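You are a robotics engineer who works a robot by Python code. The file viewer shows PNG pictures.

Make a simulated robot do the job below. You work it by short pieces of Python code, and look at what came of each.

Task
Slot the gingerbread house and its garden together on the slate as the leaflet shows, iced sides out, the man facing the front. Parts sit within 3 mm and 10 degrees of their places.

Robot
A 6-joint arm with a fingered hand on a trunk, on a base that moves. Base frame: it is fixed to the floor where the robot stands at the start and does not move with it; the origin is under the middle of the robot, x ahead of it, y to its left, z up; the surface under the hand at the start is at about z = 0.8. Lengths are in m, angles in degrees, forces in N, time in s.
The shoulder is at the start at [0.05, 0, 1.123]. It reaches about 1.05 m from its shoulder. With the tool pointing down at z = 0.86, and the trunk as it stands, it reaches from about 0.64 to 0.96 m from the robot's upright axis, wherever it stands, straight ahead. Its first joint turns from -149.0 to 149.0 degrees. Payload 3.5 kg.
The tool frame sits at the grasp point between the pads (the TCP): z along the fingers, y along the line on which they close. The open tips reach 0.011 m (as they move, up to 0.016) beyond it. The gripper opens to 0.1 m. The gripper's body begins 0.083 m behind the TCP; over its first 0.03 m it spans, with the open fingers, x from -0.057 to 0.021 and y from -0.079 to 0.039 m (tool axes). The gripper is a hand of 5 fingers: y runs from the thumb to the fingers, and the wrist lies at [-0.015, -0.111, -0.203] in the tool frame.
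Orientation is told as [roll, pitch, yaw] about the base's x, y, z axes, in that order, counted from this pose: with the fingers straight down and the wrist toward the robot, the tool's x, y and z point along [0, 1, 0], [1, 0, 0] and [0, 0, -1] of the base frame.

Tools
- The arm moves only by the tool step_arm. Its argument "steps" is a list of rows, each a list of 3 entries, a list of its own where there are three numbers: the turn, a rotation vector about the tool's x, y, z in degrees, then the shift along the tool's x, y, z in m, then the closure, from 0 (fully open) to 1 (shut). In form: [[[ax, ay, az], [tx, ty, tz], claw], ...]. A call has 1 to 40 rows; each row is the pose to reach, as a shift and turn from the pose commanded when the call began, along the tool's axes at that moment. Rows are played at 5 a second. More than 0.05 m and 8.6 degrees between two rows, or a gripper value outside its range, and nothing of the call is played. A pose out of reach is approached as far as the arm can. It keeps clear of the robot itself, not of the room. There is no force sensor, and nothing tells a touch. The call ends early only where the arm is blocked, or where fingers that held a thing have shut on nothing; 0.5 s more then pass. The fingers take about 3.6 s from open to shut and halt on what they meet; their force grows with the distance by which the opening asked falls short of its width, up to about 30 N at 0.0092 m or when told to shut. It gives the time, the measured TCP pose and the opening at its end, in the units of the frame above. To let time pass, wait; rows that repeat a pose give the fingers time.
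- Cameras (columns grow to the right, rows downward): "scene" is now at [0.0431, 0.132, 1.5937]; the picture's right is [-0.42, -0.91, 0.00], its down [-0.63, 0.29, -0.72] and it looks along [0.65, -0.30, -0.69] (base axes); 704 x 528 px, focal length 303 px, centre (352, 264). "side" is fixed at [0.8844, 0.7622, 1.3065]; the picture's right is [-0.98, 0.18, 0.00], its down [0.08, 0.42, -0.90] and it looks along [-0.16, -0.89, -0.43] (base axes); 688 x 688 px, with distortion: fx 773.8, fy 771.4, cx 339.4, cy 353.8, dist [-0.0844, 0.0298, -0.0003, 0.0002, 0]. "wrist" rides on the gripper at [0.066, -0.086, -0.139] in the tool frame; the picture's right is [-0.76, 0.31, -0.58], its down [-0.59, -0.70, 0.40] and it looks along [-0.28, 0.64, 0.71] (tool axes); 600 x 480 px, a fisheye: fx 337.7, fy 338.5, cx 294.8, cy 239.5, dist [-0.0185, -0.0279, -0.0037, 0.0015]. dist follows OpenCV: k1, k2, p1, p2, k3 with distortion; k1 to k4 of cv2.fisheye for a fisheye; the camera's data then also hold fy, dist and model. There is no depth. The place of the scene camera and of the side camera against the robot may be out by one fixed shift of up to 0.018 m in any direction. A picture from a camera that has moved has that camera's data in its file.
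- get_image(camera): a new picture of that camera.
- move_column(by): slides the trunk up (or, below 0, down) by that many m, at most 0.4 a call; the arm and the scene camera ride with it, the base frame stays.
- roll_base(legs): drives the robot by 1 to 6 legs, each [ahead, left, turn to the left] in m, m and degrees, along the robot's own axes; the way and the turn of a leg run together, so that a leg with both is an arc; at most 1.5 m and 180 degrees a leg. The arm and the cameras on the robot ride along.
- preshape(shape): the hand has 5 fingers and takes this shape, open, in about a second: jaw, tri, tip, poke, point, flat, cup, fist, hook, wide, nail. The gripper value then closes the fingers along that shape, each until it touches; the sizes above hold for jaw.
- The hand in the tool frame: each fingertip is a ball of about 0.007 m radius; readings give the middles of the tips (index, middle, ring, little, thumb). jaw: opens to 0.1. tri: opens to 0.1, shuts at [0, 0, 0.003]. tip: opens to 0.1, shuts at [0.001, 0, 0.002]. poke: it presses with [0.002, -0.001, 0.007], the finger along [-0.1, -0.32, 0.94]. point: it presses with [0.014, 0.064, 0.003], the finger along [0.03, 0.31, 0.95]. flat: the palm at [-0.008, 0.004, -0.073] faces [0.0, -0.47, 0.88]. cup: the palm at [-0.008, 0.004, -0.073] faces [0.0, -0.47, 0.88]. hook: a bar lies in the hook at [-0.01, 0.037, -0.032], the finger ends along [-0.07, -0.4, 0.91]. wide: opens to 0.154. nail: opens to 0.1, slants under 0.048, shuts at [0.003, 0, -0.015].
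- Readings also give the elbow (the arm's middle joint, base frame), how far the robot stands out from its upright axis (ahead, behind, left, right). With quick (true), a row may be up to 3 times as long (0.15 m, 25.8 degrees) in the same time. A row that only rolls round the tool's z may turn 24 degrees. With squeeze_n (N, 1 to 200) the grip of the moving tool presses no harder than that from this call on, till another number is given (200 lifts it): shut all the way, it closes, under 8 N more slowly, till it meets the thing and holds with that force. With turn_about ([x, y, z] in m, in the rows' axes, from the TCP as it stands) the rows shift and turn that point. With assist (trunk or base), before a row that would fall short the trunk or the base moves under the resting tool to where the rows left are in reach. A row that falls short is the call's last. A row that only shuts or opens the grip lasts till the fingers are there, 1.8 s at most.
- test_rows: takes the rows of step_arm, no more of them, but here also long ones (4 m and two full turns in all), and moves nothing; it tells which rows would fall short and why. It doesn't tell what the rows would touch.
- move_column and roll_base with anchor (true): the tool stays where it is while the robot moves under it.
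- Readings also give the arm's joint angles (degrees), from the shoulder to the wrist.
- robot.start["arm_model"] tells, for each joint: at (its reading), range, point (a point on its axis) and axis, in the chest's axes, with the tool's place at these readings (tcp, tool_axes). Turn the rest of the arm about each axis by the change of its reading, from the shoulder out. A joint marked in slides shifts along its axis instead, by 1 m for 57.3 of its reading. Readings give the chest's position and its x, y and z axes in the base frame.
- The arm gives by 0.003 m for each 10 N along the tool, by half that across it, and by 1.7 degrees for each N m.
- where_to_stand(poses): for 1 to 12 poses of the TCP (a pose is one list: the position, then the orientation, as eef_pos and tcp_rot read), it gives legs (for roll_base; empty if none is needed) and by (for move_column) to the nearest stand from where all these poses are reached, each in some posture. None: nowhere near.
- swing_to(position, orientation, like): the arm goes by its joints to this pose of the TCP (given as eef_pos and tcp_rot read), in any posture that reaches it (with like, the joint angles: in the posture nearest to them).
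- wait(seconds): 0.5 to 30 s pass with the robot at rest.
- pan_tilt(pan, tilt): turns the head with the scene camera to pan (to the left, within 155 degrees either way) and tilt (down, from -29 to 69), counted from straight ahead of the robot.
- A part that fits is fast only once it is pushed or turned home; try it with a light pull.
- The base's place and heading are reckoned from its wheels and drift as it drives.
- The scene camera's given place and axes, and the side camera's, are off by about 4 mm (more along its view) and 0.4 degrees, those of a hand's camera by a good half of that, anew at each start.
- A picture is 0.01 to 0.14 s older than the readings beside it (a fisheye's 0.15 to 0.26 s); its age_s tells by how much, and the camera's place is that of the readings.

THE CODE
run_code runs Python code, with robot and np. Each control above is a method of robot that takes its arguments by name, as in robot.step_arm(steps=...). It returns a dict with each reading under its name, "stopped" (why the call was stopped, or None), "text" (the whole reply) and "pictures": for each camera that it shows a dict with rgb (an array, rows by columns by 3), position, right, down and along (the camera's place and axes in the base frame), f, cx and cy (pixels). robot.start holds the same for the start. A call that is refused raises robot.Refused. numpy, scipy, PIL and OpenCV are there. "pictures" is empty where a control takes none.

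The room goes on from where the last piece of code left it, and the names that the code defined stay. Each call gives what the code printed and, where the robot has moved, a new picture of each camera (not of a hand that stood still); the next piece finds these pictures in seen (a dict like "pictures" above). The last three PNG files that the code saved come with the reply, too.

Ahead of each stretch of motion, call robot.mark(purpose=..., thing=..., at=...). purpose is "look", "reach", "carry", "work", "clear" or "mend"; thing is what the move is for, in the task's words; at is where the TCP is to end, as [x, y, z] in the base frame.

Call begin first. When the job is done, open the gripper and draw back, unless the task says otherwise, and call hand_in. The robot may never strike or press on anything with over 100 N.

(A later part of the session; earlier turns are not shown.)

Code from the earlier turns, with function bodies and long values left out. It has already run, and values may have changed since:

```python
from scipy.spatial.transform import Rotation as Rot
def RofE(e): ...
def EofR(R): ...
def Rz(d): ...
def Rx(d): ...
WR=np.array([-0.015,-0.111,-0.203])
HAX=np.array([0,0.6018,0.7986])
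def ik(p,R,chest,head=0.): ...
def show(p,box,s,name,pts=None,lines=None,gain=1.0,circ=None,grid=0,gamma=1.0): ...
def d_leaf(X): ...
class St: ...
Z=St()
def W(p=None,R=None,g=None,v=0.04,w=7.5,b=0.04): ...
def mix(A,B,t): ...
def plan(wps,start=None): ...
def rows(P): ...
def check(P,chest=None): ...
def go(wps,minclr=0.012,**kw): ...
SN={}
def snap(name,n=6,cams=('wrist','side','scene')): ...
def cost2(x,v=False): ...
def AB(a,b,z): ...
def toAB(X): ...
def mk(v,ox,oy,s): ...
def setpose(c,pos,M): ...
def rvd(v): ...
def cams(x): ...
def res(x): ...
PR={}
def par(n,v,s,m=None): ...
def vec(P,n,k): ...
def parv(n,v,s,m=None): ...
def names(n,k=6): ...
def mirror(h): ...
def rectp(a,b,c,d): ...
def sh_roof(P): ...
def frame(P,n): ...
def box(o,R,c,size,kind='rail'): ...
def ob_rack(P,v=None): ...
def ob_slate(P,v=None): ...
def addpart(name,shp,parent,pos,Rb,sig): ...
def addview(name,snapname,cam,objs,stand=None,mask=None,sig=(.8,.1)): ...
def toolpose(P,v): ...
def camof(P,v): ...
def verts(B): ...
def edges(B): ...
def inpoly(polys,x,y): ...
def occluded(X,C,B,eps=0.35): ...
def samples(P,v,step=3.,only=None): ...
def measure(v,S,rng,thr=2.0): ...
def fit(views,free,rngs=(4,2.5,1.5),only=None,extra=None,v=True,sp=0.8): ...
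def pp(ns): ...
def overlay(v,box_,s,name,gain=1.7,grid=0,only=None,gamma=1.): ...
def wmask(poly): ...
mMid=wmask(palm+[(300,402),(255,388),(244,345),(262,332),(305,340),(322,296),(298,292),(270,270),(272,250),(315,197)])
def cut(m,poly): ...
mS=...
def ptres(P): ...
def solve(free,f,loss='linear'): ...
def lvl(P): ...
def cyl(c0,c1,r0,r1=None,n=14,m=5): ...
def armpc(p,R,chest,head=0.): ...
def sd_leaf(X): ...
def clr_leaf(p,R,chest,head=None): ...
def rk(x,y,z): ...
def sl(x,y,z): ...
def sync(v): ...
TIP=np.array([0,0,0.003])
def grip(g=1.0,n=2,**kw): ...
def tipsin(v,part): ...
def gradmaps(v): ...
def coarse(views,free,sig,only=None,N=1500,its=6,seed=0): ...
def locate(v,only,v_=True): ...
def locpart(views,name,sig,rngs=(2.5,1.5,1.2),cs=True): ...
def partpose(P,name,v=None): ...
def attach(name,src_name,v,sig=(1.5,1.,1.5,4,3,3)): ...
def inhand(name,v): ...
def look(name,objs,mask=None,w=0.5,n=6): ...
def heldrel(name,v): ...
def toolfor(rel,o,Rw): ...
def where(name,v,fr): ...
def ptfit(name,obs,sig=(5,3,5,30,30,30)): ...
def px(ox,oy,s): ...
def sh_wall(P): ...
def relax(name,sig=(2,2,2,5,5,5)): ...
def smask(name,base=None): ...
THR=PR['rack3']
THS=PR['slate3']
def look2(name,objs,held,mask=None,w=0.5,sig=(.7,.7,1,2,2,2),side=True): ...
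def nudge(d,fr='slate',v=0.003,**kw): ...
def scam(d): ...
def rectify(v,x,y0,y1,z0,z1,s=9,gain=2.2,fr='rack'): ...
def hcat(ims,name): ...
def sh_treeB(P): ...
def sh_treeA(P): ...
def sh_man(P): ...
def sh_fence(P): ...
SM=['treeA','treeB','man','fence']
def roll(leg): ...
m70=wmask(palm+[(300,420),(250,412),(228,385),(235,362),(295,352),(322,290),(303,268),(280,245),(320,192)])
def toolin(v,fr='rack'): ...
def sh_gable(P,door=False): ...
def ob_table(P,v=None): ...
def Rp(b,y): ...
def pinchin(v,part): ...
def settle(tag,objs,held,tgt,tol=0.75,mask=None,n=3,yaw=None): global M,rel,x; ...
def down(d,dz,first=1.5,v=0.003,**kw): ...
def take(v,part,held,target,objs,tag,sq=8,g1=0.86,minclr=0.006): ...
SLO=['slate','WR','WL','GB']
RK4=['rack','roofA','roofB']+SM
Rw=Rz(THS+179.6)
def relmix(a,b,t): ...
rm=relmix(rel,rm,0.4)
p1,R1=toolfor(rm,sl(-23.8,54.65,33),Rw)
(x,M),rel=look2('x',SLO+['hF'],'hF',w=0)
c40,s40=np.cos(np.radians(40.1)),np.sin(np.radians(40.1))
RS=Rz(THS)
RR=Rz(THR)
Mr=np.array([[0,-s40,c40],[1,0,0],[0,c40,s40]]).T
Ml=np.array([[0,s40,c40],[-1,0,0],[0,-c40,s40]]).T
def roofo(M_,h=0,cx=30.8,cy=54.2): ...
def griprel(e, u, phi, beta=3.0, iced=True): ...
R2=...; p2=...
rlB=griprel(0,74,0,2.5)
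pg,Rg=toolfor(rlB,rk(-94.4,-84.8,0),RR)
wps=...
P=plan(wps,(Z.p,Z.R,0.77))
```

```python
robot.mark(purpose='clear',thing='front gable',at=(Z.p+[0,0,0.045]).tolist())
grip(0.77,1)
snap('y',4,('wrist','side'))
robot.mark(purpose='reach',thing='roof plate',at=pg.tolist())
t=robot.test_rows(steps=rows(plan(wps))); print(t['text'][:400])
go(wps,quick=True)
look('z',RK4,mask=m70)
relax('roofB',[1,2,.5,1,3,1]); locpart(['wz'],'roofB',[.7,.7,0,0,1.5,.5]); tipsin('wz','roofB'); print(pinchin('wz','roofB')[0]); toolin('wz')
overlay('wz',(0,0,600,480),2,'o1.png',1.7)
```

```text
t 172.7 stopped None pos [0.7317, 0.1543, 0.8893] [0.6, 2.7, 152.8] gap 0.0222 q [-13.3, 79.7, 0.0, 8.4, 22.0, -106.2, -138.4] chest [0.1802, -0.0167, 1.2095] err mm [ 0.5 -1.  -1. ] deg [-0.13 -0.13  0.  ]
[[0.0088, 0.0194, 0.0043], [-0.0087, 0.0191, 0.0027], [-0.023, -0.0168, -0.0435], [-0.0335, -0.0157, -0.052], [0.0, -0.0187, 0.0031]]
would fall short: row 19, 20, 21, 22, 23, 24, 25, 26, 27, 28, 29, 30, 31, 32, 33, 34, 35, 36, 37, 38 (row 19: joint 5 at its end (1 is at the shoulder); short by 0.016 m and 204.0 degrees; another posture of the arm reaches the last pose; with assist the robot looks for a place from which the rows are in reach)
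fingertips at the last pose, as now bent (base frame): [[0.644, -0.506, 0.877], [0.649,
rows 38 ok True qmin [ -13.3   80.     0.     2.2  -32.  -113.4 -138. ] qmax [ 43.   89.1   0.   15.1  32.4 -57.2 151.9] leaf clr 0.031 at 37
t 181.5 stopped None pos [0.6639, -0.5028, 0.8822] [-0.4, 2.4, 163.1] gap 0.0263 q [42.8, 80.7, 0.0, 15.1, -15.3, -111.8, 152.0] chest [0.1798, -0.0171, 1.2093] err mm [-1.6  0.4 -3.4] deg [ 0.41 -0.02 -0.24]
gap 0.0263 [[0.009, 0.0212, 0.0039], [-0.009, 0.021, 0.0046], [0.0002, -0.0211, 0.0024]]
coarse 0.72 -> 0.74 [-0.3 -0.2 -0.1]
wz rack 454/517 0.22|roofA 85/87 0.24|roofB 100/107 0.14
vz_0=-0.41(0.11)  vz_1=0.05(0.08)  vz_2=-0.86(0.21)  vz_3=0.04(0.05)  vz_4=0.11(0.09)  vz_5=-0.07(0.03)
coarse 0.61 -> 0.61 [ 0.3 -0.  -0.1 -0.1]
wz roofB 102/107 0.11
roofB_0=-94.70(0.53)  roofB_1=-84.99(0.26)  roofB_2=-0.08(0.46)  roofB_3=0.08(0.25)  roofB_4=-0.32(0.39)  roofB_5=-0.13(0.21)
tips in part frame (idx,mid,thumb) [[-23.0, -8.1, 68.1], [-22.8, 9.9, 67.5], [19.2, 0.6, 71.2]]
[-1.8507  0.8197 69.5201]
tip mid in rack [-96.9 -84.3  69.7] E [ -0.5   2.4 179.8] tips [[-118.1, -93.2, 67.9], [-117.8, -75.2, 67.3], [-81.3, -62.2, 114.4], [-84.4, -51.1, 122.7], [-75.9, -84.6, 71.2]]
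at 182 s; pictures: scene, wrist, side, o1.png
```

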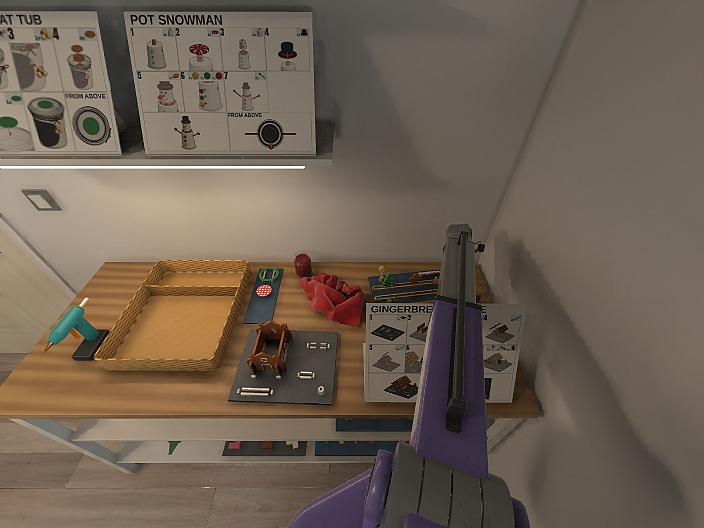

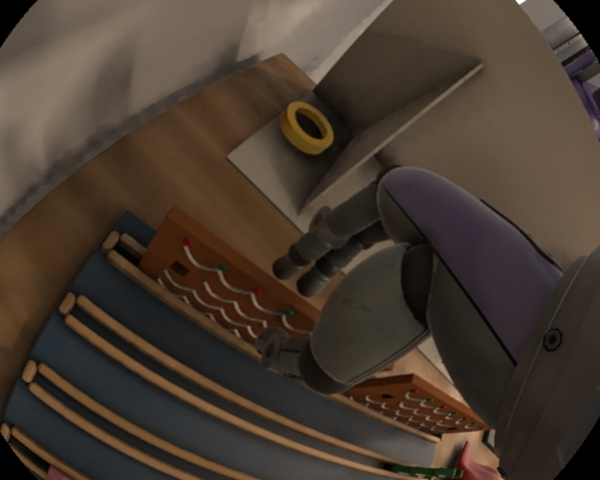

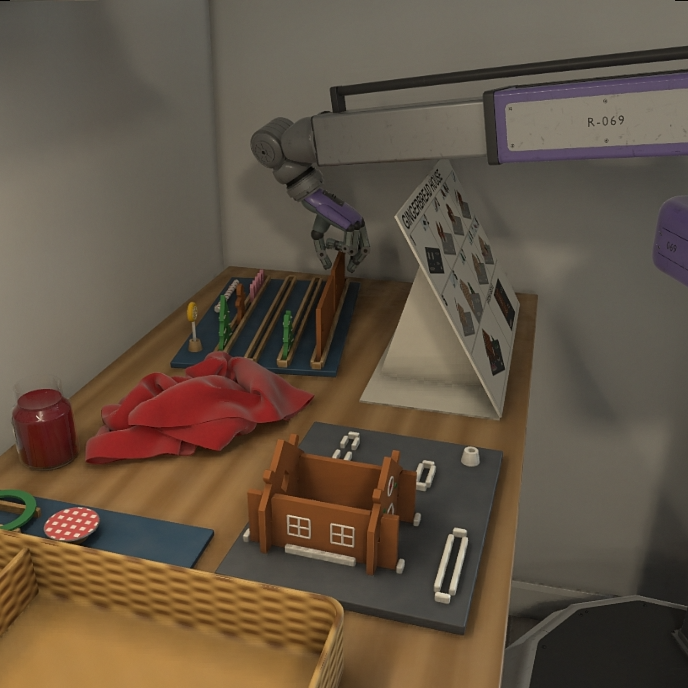

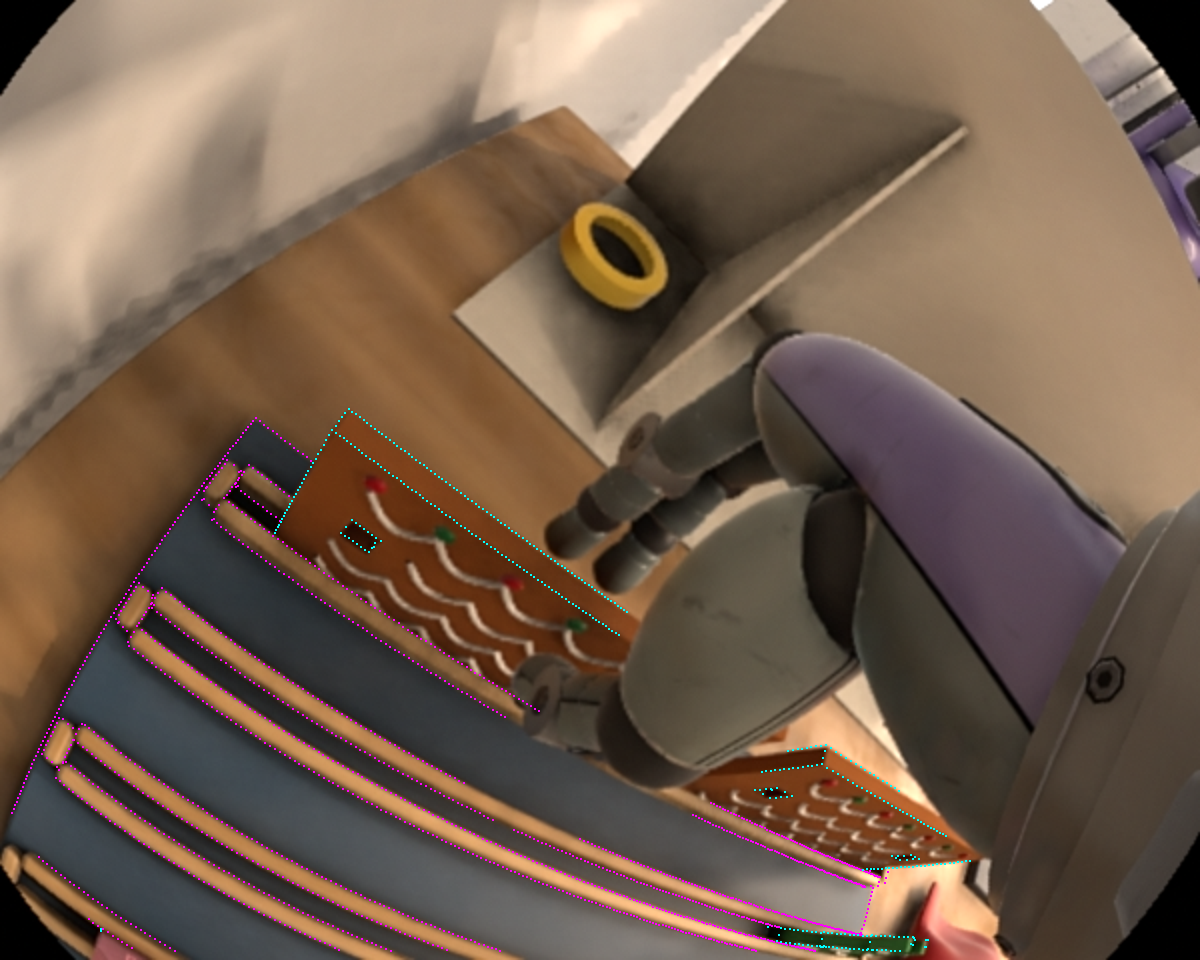

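```python
addpart('GF','gabF','slate',(-23.3,54.1,0),Rz(180),(1,1,.5,1,1,1))
SLO=['slate','WR','WL','GB','GF']
for n_ in ('WR','WL','GB'): relax(n_,[.5,.7,.3,.5,1.,.5])
addview('wy','y','wrist',SLO,None,mMid); locate('wy',['slate'])
addview('sz','z','side',SLO,None,mS)
fit(['wy','sz'],names('vy_')+names('WR_')+names('WL_')+names('GB_')+names('GF_'),rngs=(1.5,1.2))
for n_ in SLO[1:]: where(n_,'wy','slate')
rectify('wz',-91.2,-170,-60,0,95).save('o1.png')
rectify('wz',-91.0,0,170,0,95,s=7).save('o2.png')
overlay('sz',(220,400,440,600),5,'o3.png',1.5)
```

```text
coarse 0.77 -> 0.77 [-0.1  0.3 -0.1]
wy slate 445/458 0.24
vy_0=-0.12(0.23)  vy_1=0.12(0.18)  vy_2=-0.33(0.18)  vy_3=0.03(0.09)  vy_4=0.12(0.09)  vy_5=0.05(0.06)
wy slate 449/458 0.26|WR 190/198 0.11|WL 52/56 0.15|GB 110/124 0.15|GF 170/194 0.30
sz slate 555/556 0.14|WR 110/114 0.22|WL 166/173 0.17|GB 138/143 0.18|GF 127/132 0.12
WR in slate [29.87 16.7   0.47] yaw,pitch,roll [-89.68  -0.06  -0.06]
WL in slate [30.22 92.44  0.6 ] yaw,pitch,roll [90.43  0.37 -0.06]
GB in slate [84.75 54.41  0.14] yaw,pitch,roll [-0.38 -0.03  0.08]
GF in slate [-23.43  53.84   0.25] yaw,pitch,roll [179.41  -0.01  -0.07]
at 182 s; pictures: o1.png, o2.png, o3.png
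```

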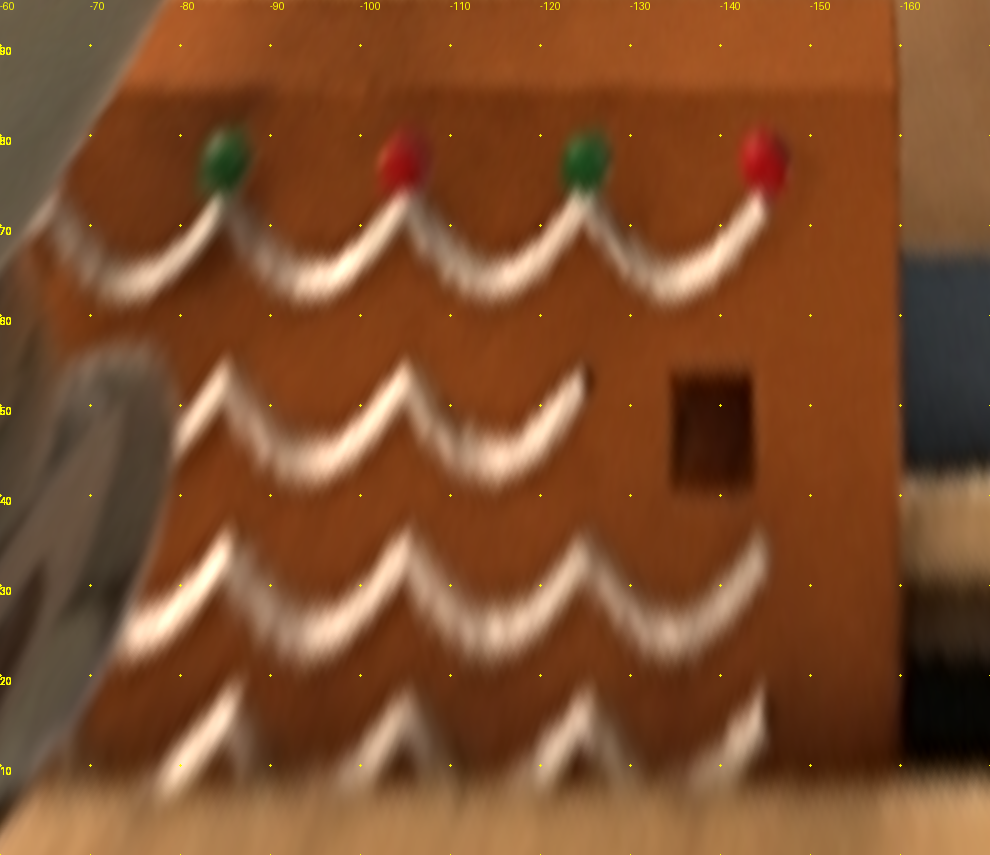

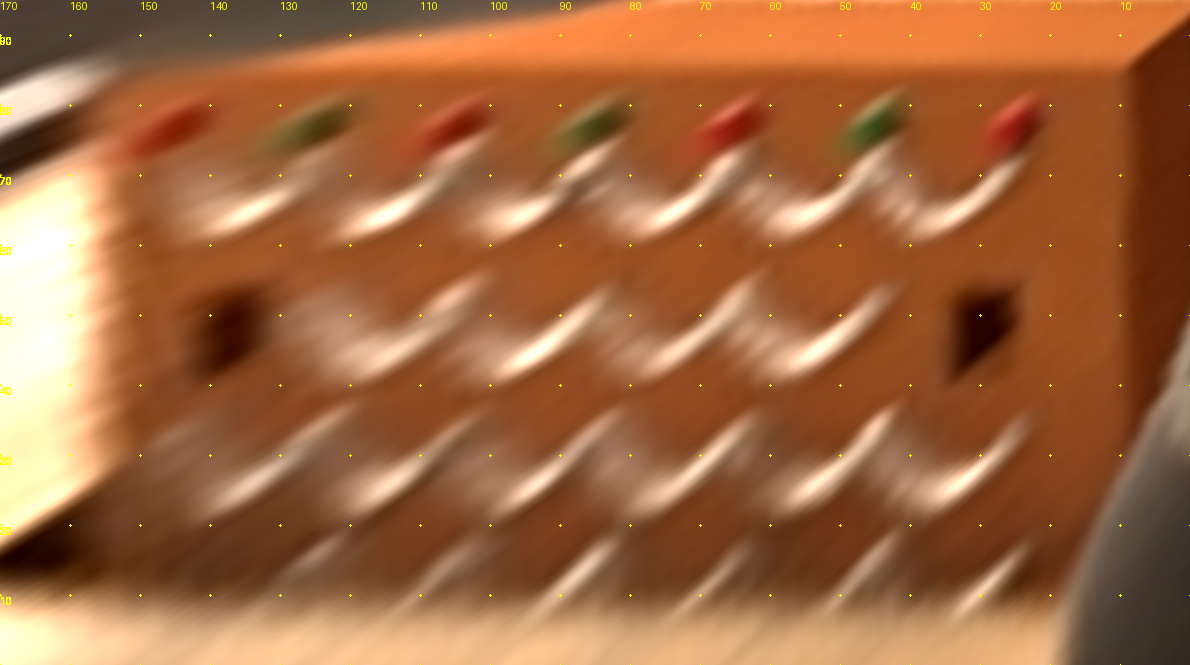

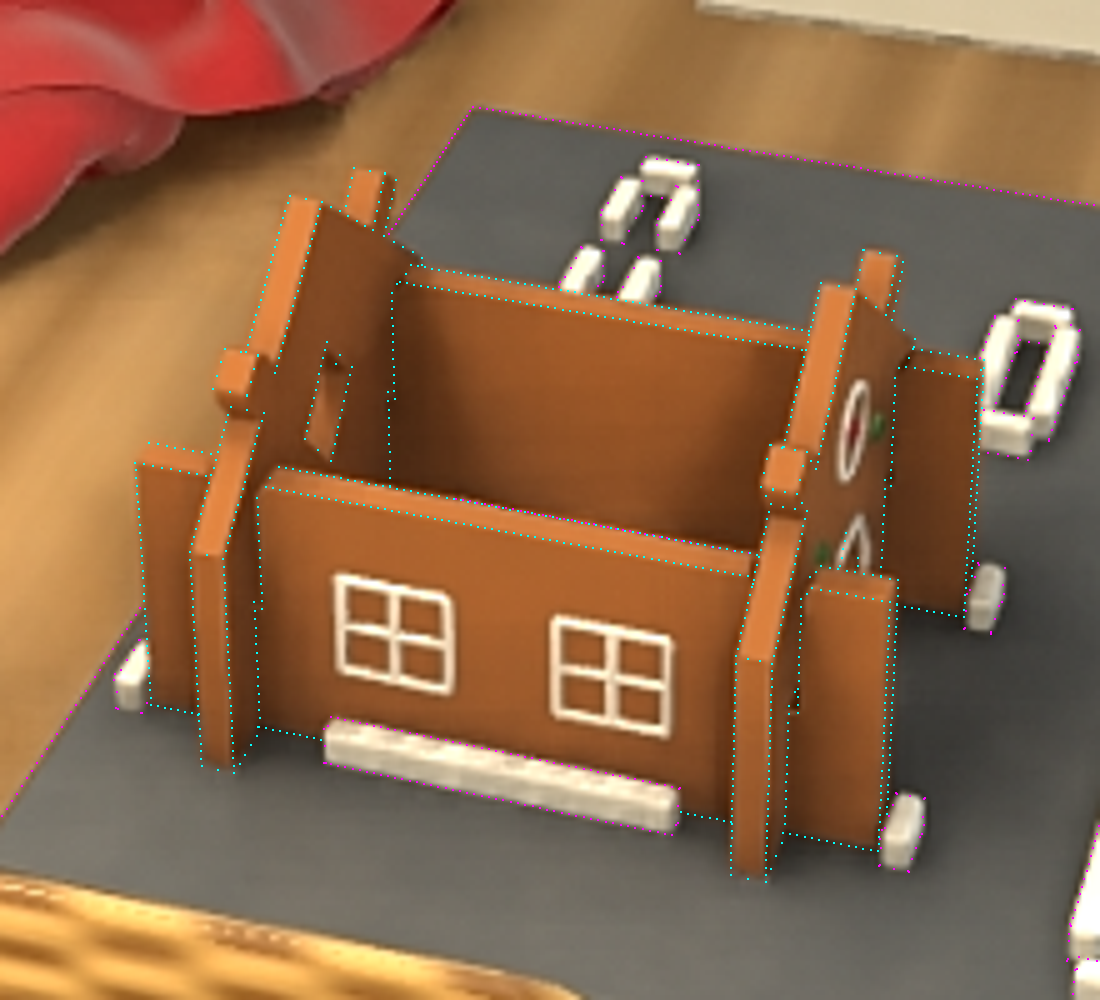

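```python
take('wz','roofB','hB',(0.0,0,62.5),RK4,'a1',sq=16)
overlay('wa1',(100,150,450,450),3,'o1.png',1.9)
show(SN['a1']['side'],(270,170,410,330),6,'o2.png',gain=2)
```

```text
sync [-2.29  1.22 -4.27] [ 0.48 -0.05 -0.21]
rows 5 ok True qmin [  43.    80.1    0.    15.1  -15.2 -111.8  152. ] qmax [  43.    80.6    0.    15.3  -15.2 -111.4  152.1] leaf clr 0.024 at 4
t 184.4 stopped None pos [0.6669, -0.5025, 0.8741] [-0.4, 2.4, 163.1] gap 0.0127 q [42.7, 80.2, 0.0, 15.3, -15.2, -111.4, 152.2] chest [0.1798, -0.0171, 1.2093] err mm [ 2.1  0.8 -0.2] deg [-0.07  0.03 -0.03]
t 185.9 stopped None pos [0.6668, -0.5025, 0.874] [-0.4, 2.4, 163.1] gap 0.0026 q [42.7, 80.2, 0.0, 15.3, -15.2, -111.4, 152.3] chest [0.1798, -0.0171, 1.2093] err mm [ 2.   0.8 -0.3] deg [-0.07  0.03 -0.03]
[[0.0089, 0.0073, 0.002], [-0.0083, 0.0078, 0.0035], [-0.023, -0.0193, -0.0487], [-0.0313, -0.0175, -0.058], [0.0004, -0.0091, 0.003]]
gap 0.0026 [[0.0089, 0.0073, 0.002], [-0.0083, 0.0078, 0.0035], [0.0004, -0.0091, 0.003]]
coarse 0.70 -> 0.73 [-0.5 -0.2  1.2]
wa1 rack 502/563 0.27|roofA 96/99 0.36|roofB 84/93 0.26
va1_0=-0.65(0.10)  va1_1=0.28(0.08)  va1_2=0.72(0.19)  va1_3=-0.11(0.06)  va1_4=-0.10(0.08)  va1_5=-0.06(0.03)
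coarse 0.62 -> 0.64 [ 0.6  0.1 -0.4  0.2]
wa1 roofB 88/92 0.14
roofB_0=-94.43(0.48)  roofB_1=-84.67(0.24)  roofB_2=-0.05(0.42)  roofB_3=0.30(0.24)  roofB_4=-0.67(0.39)  roofB_5=0.25(0.19)
tips in part frame (idx,mid,thumb) [[-6.8, -8.0, 63.9], [-7.1, 9.2, 62.4], [9.7, 0.3, 63.4]]
pinch point in part [ 0.57  0.8  63.11] normal in tool [ -0.5 -88.1   1.9] e in tool [-89.5   0.5   0.1]
sync [0.69 0.72 0.35] [-0.08 -0.09 -0.06]
at 186 s; pictures: scene, wrist, side, o1.png, o2.png
```

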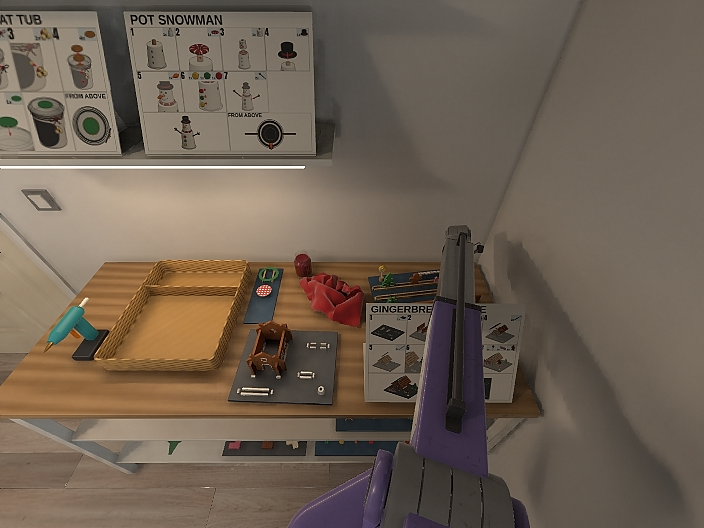

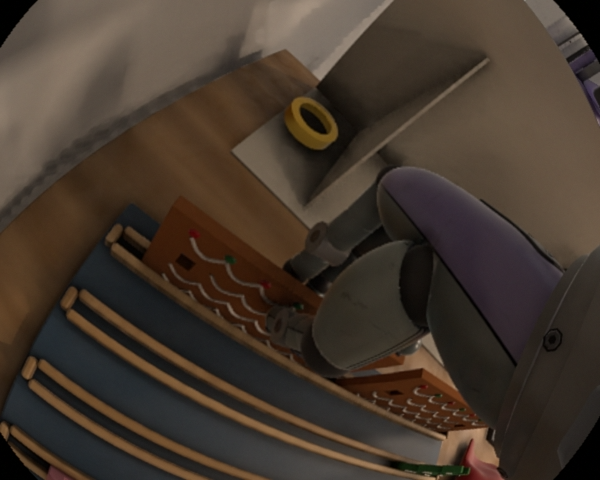

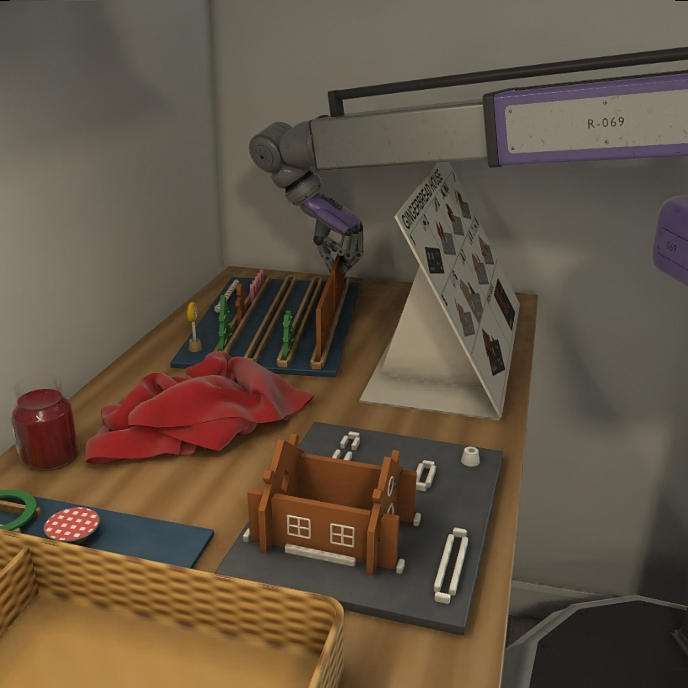

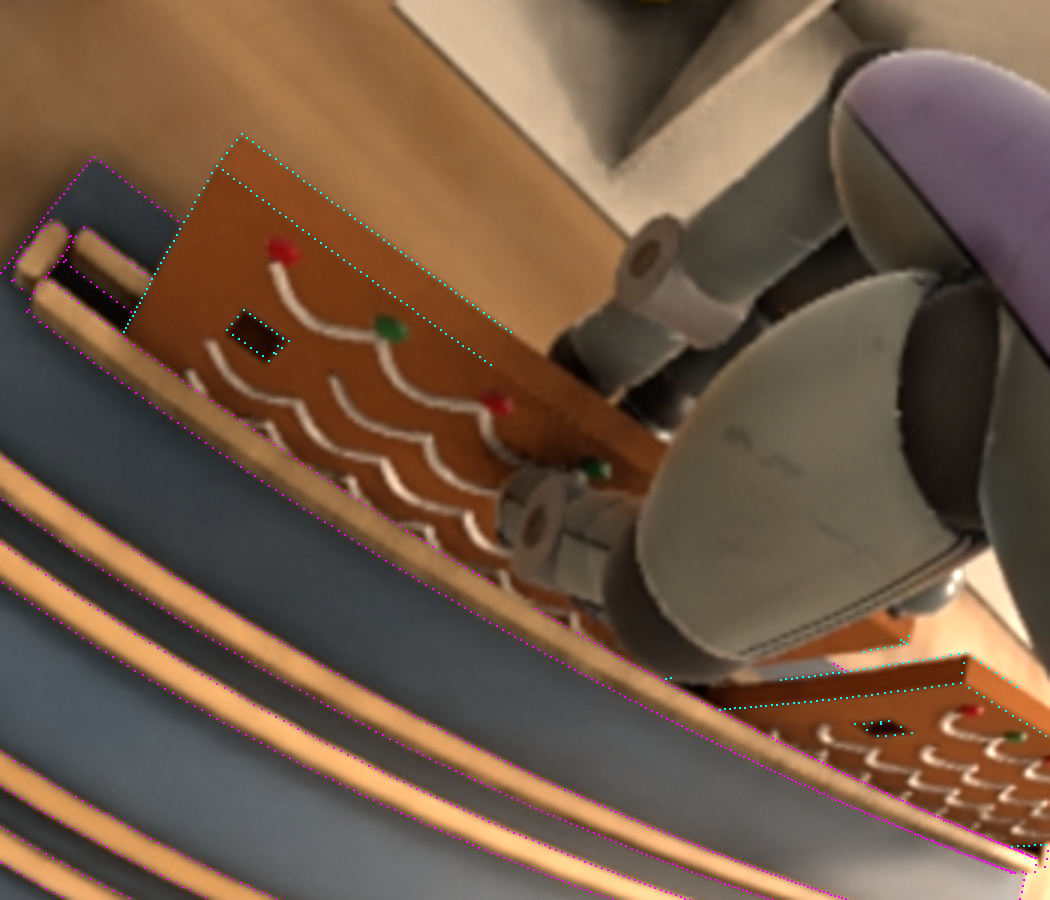

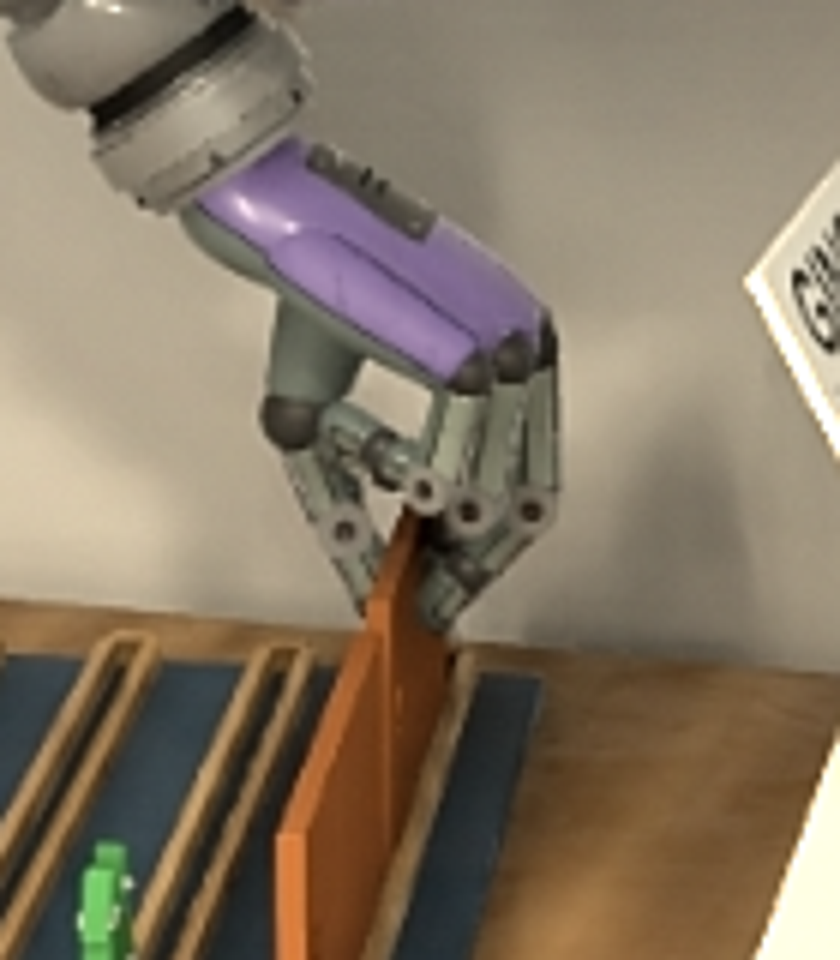

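```python
FIX=['rack','roofA','slate']; RK3=['rack','roofA']+SM
rel=heldrel('hB','wa1')
def roofT(side,h,de=0,du=0):
    M_=Rz(0.3)@(Mr if side=='R' else Ml); c=np.array([30.35 if side=='R' else 31.0,54.1,99.6])
    return sl(*(c+M_@np.array([3.5+h,de,du-39.9-(84.1-36.9)]))),RS@M_
def rooferr(side,held,v):
    o,Rw=partpose(PR,held,v); t,Rt_=roofT(side,0)
    H=[Rt_.T@(o+Rw@np.array([-3.5,e,47.2])-t*1000)-np.array([-3.5,e,47.2]) for e in (-54,54)]
    print('holes underside (n,e,u): e-',np.round(H[0],2),'e+',np.round(H[1],2),'rot about n,e,u',np.round(Rot.from_matrix(Rt_.T@Rw).as_rotvec(degrees=True),2)); return np.array(H)
pt,Rt=toolfor(rel,*roofT('R',0)); ph,_=toolfor(rel,*roofT('R',22)); p2,_=toolfor(rel,*roofT('R',55,0,15))
print(EofR(Rt),toAB(pt),toAB(p2))
wps=[W(Z.p+[0,0,0.018],v=0.007,b=0.004),W(Z.p+[0.005,0,0.115],RofE([0,8,-190]),v=0.03,b=0.02),W(AB(0.83,-0.05,0.995),RofE([0,6,-140]),w=10,b=0.06),W(AB(0.84,0.12,1.0),RofE([0,6,-70]),w=10,b=0.06),W(AB(0.80,0.27,1.0),RofE([0,15,0]),w=10,b=0.06),W(p2,Rt,w=10,b=0.02),W(ph,Rt,v=0.01)]
P=plan(wps); check(P)
for p,R,g in P[::2]:
    o=p+R@rel[0]; Rw_=R@rel[1]; C=np.array([o+Rw_@[0,e,0] for e in (-.075,.075)])
    print(np.round(toAB(p),3),np.round(EofR(R)),np.round(ik(p,R,Z.chest)),round(clr_leaf(p,R,Z.chest),3),np.round([toAB(c) for c in C],3).tolist(),round(d_leaf(np.r_[C,C+Rw_[:,2]*.084]).min(),3))
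```

```text
[-0.7842 51.7547 62.5555] [0.6519 0.4278 0.8997] [0.6512 0.4038 0.9515]
rows 38 ok True qmin [ -18.2   80.3    0.     3.7  -31.  -113.6  -45.1] qmax [ 42.9  91.4   0.   15.2   1.1 -67.2 152.2] leaf clr 0.025 at 0
[ 0.816 -0.174  0.876] [ -0.   3. 163.] [  43.   80.    0.   15.  -15. -111.  152.] 0.025 [[0.827, -0.249, 0.81], [0.805, -0.101, 0.81]] 0.214
[ 0.816 -0.174  0.887] [ -0.   3. 163.] [  43.   81.    0.   15.  -15. -112.  152.] 0.032 [[0.827, -0.249, 0.82], [0.805, -0.101, 0.821]] 0.209
[ 0.817 -0.174  0.917] [ -0.   4. 165.] [  43.   84.    0.   15.  -16. -113.  150.] 0.053 [[0.832, -0.248, 0.851], [0.805, -0.1, 0.851]] 0.192
[ 0.819 -0.172  0.976] [ -0.   7. 169.] [  43.   89.    0.   14.  -17. -114.  145.] 0.095 [[0.844, -0.244, 0.91], [0.806, -0.099, 0.91]] 0.16
[ 0.824 -0.129  0.992] [   0.    7. -172.] [  38.   90.    0.   12.  -22. -110.  131.] 0.105 [[0.87, -0.189, 0.926], [0.788, -0.064, 0.925]] 0.137
[ 0.827 -0.08   0.994] [   0.    7. -152.] [  32.   90.    0.   10.  -27. -104.  117.] 0.106 [[0.891, -0.122, 0.928], [0.771, -0.032, 0.927]] 0.124
[ 0.831 -0.032  0.995] [   0.    6. -132.] [ 27.  90.   0.   8. -30. -98. 103.] 0.107 [[0.905, -0.049, 0.93], [0.761, -0.006, 0.929]] 0.116
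[0.834 0.017 0.997] [   0.    6. -112.] [ 23.  90.   0.   7. -31. -90.  90.] 0.108 [[0.91, 0.025, 0.931], [0.76, 0.017, 0.931]] 0.116
[0.837 0.065 0.998] [ -0.   6. -93.] [ 19.  90.   0.   6. -30. -82.  76.] 0.109 [[0.905, 0.099, 0.933], [0.767, 0.04, 0.932]] 0.124
[0.836 0.112 0.999] [ -0.   7. -73.] [ 16.  90.   0.   5. -26. -75.  60.] 0.11 [[0.888, 0.167, 0.933], [0.778, 0.065, 0.934]] 0.136
[0.83  0.156 1.   ] [ -1.   8. -53.] [ 14.  91.   0.   4. -20. -69.  42.] 0.113 [[0.858, 0.226, 0.933], [0.789, 0.093, 0.935]] 0.15
[0.819 0.199 1.   ] [ -1.  11. -33.] [ 12.  91.   0.   4. -11. -67.  23.] 0.116 [[0.819, 0.274, 0.933], [0.799, 0.125, 0.936]] 0.163
[0.805 0.241 0.999] [ -1.  14. -14.] [ 10.  91.   0.   4.  -3. -68.   3.] 0.118 [[0.777, 0.311, 0.933], [0.808, 0.165, 0.936]] 0.176
[0.781 0.283 0.993] [-3. 19.  5.] [  6.  91.   0.   5.   1. -73. -13.] 0.12 [[0.727, 0.335, 0.927], [0.804, 0.207, 0.934]] 0.189
[0.743 0.321 0.982] [-6. 29. 21.] [ -0.  90.   0.   6.  -1. -81. -24.] 0.135 [[0.671, 0.345, 0.916], [0.784, 0.247, 0.929]] 0.201
[0.702 0.358 0.968] [-6. 39. 38.] [ -8.  89.   0.   6.  -5. -88. -34.] 0.166 [[0.621, 0.349, 0.909], [0.759, 0.291, 0.922]] 0.199
[0.662 0.394 0.955] [-3. 49. 56.] [-15.  86.   0.   7. -10. -94. -43.] 0.205 [[0.583, 0.354, 0.908], [0.732, 0.338, 0.912]] 0.199
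[0.651 0.409 0.933] [-1. 52. 63.] [-18.  84.   0.   8. -11. -94. -45.] 0.215 [[0.574, 0.361, 0.89], [0.724, 0.357, 0.89]] 0.206
[0.651 0.413 0.918] [-1. 52. 63.] [-18.  83.   0.   8. -11. -93. -45.] 0.213 [[0.574, 0.365, 0.876], [0.724, 0.361, 0.876]] 0.211
at 186 s; pictures: none, as the robot has not moved
```

```python
robot.mark(purpose='carry',thing='roof plate',at=pt.tolist())
go(wps,quick=True)
(x,M),rel=look2('a2',SLO+['hB'],'hB',sig=(.7,.7,1,3,2,2))
rooferr('R','hB','wa2')
overlay('wa2',(0,0,600,480),2,'o1.png',1.4)
overlay('sa2',(220,340,460,600),4,'o2.png',1.5)
```

```text
rows 38 ok True qmin [ -18.2   80.3    0.     3.7  -31.  -113.6  -45.1] qmax [ 42.9  91.4   0.   15.2   1.1 -67.2 152.2] leaf clr 0.025 at 0
t 194.7 stopped None pos [0.7642, 0.0996, 0.9145] [-1.2, 51.7, 62.3] gap 0.0026 q [-18.2, 82.4, 0.0, 8.2, -10.9, -92.4, -44.6] chest [0.1783, -0.0161, 1.211] err mm [-1.   0.  -2.1] deg [-0.07 -0.25  0.07]
gap 0.0007 [[0.0085, 0.0062, 0.0018], [-0.0083, 0.0078, 0.0035], [0.0001, -0.0094, 0.0027]]
coarse 0.76 -> 0.78 [-0.9  0.1  0.2]
wa2 slate 561/599 0.17
va2_0=-0.76(0.21)  va2_1=-0.15(0.25)  va2_2=0.61(0.20)  va2_3=0.06(0.09)  va2_4=0.07(0.09)  va2_5=-0.01(0.04)
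coarse 0.54 -> 0.74 [-0.3 -0.1 -0.4 -1.8 -0.3 -0.5]
wa2 hB 144/151 0.22
hB_0=-0.40(0.09)  hB_1=-0.46(0.27)  hB_2=-0.58(0.50)  hB_3=-1.41(0.12)  hB_4=-0.01(0.18)  hB_5=-0.62(0.14)
wa2 slate 561/602 0.22|WR 18/19 0.59|WL 87/88 0.29|GF 164/177 0.19|hB 142/154 0.25
sa2 slate 467/467 0.17|WR 69/76 0.44|WL 167/173 0.33|GB 110/115 0.18|GF 125/132 0.14|hB 55/79 0.40
pinch point in part [-0.4   0.34 61.25] normal in tool [ -1.5 -86.4   3.3] e in tool [-88.5   1.5   0.2]
hB in slate [ 29.97 -27.46  62.2 ] yaw,pitch,roll [-88.53 -48.56  -0.72]
sync [-1.4   0.45 -1.66] [-0.2  -0.22  0.11]
holes underside (n,e,u): e- [22.26 -0.98  0.53] e+ [20.8  -0.99  0.86] rot about n,e,u [0.17 1.34 0.77]
at 195 s; pictures: scene, wrist, side, o1.png, o2.png
```

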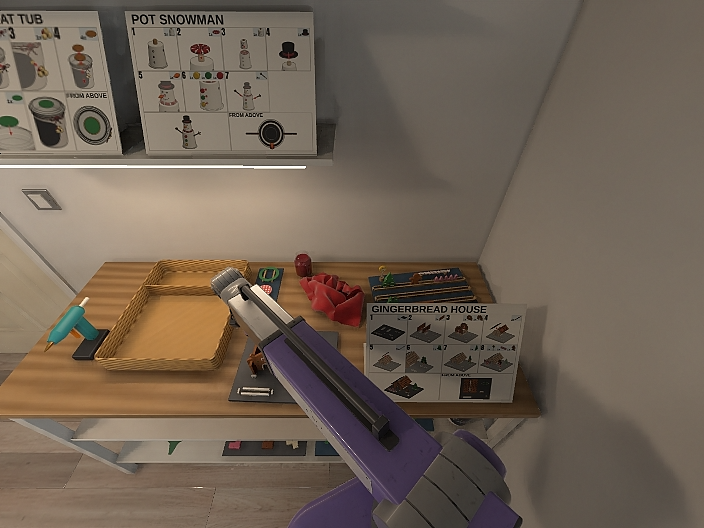

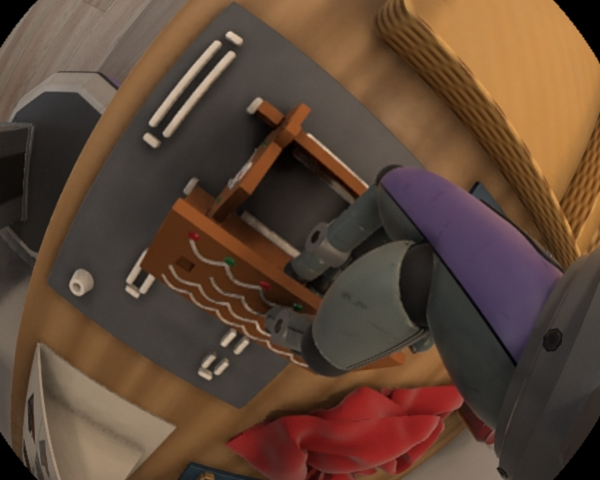

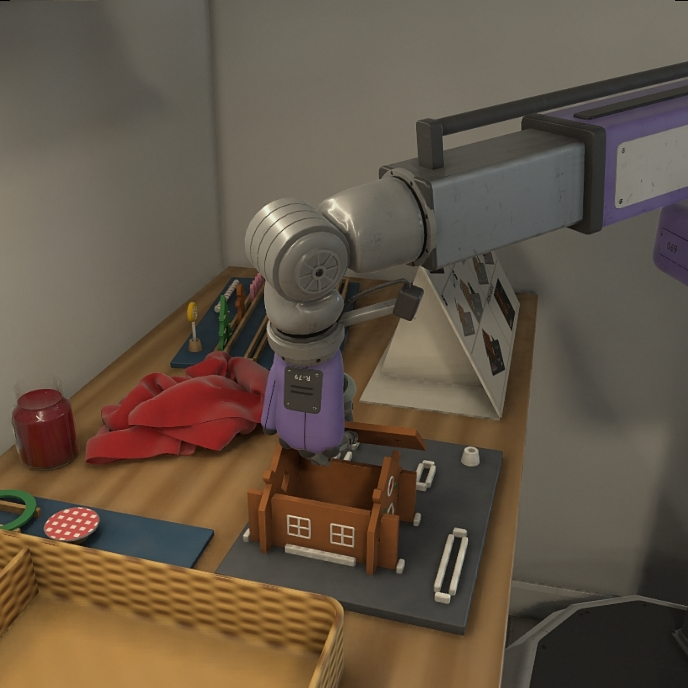

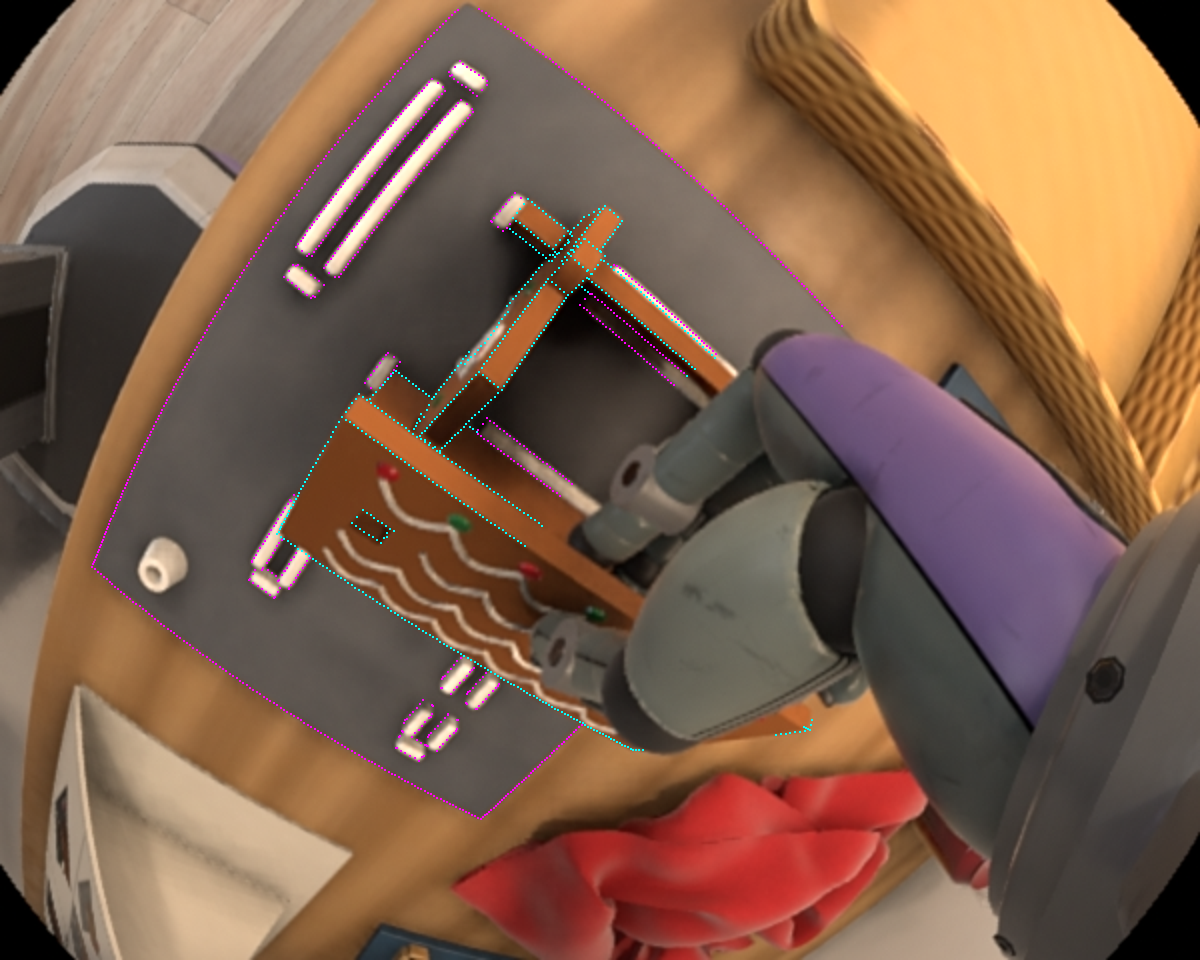

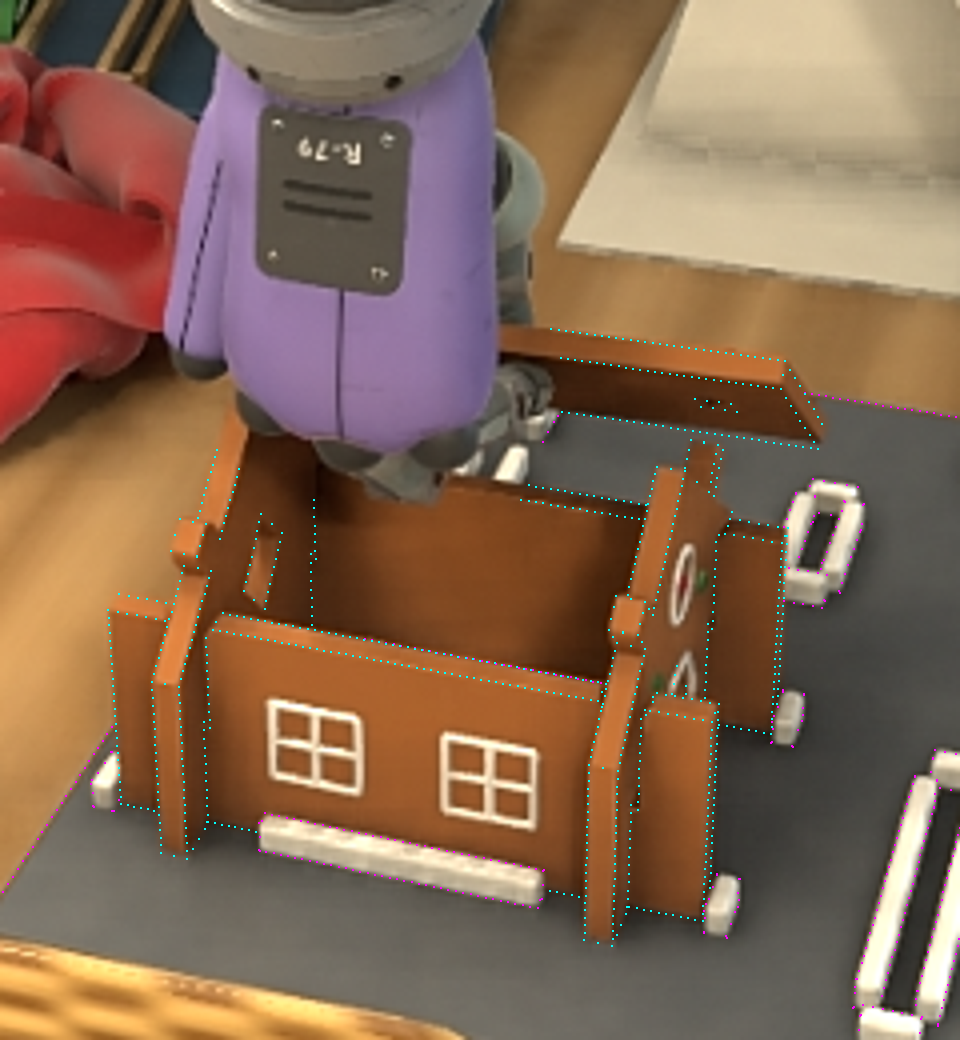

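```python
relax('hB',(3,3,3,5,5,5))
fit(['wa2','sa2'],names('va2_')+names('hB_'),rngs=(2.5,2,1.5,1.2,1.2)); pp(names('hB_')); inhand('hB','wa2'); rooferr('R','hB','wa2')
overlay('sa2',(340,405,440,495),10,'o2.png',1.8)
overlay('wa2',(120,170,420,390),4,'o1.png',1.5)
show(SN['a2']['side'],(340,405,440,495),10,'o3.png',gain=2.2)
```

```text
wa2 slate 559/600 0.21|WR 18/19 0.60|WL 87/88 0.28|GF 162/177 0.19|hB 130/154 0.34
sa2 slate 467/467 0.17|WR 69/76 0.44|WL 167/173 0.33|GB 110/115 0.18|GF 125/132 0.14|hB 79/79 0.34
hB_0=-0.53(0.09)  hB_1=-1.42(0.15)  hB_2=-2.83(0.30)  hB_3=-1.46(0.12)  hB_4=0.10(0.18)  hB_5=-1.31(0.12)
pinch point in part [-0.7   0.32 60.2 ] normal in tool [ -1.8 -86.2   3.3] e in tool [-88.1   1.9   0.2]
holes underside (n,e,u): e- [22.86 -0.97  1.57] e+ [20.65 -0.99  1.85] rot about n,e,u [0.14 1.36 1.17]
at 195 s; pictures: o2.png, o1.png, o3.png
```

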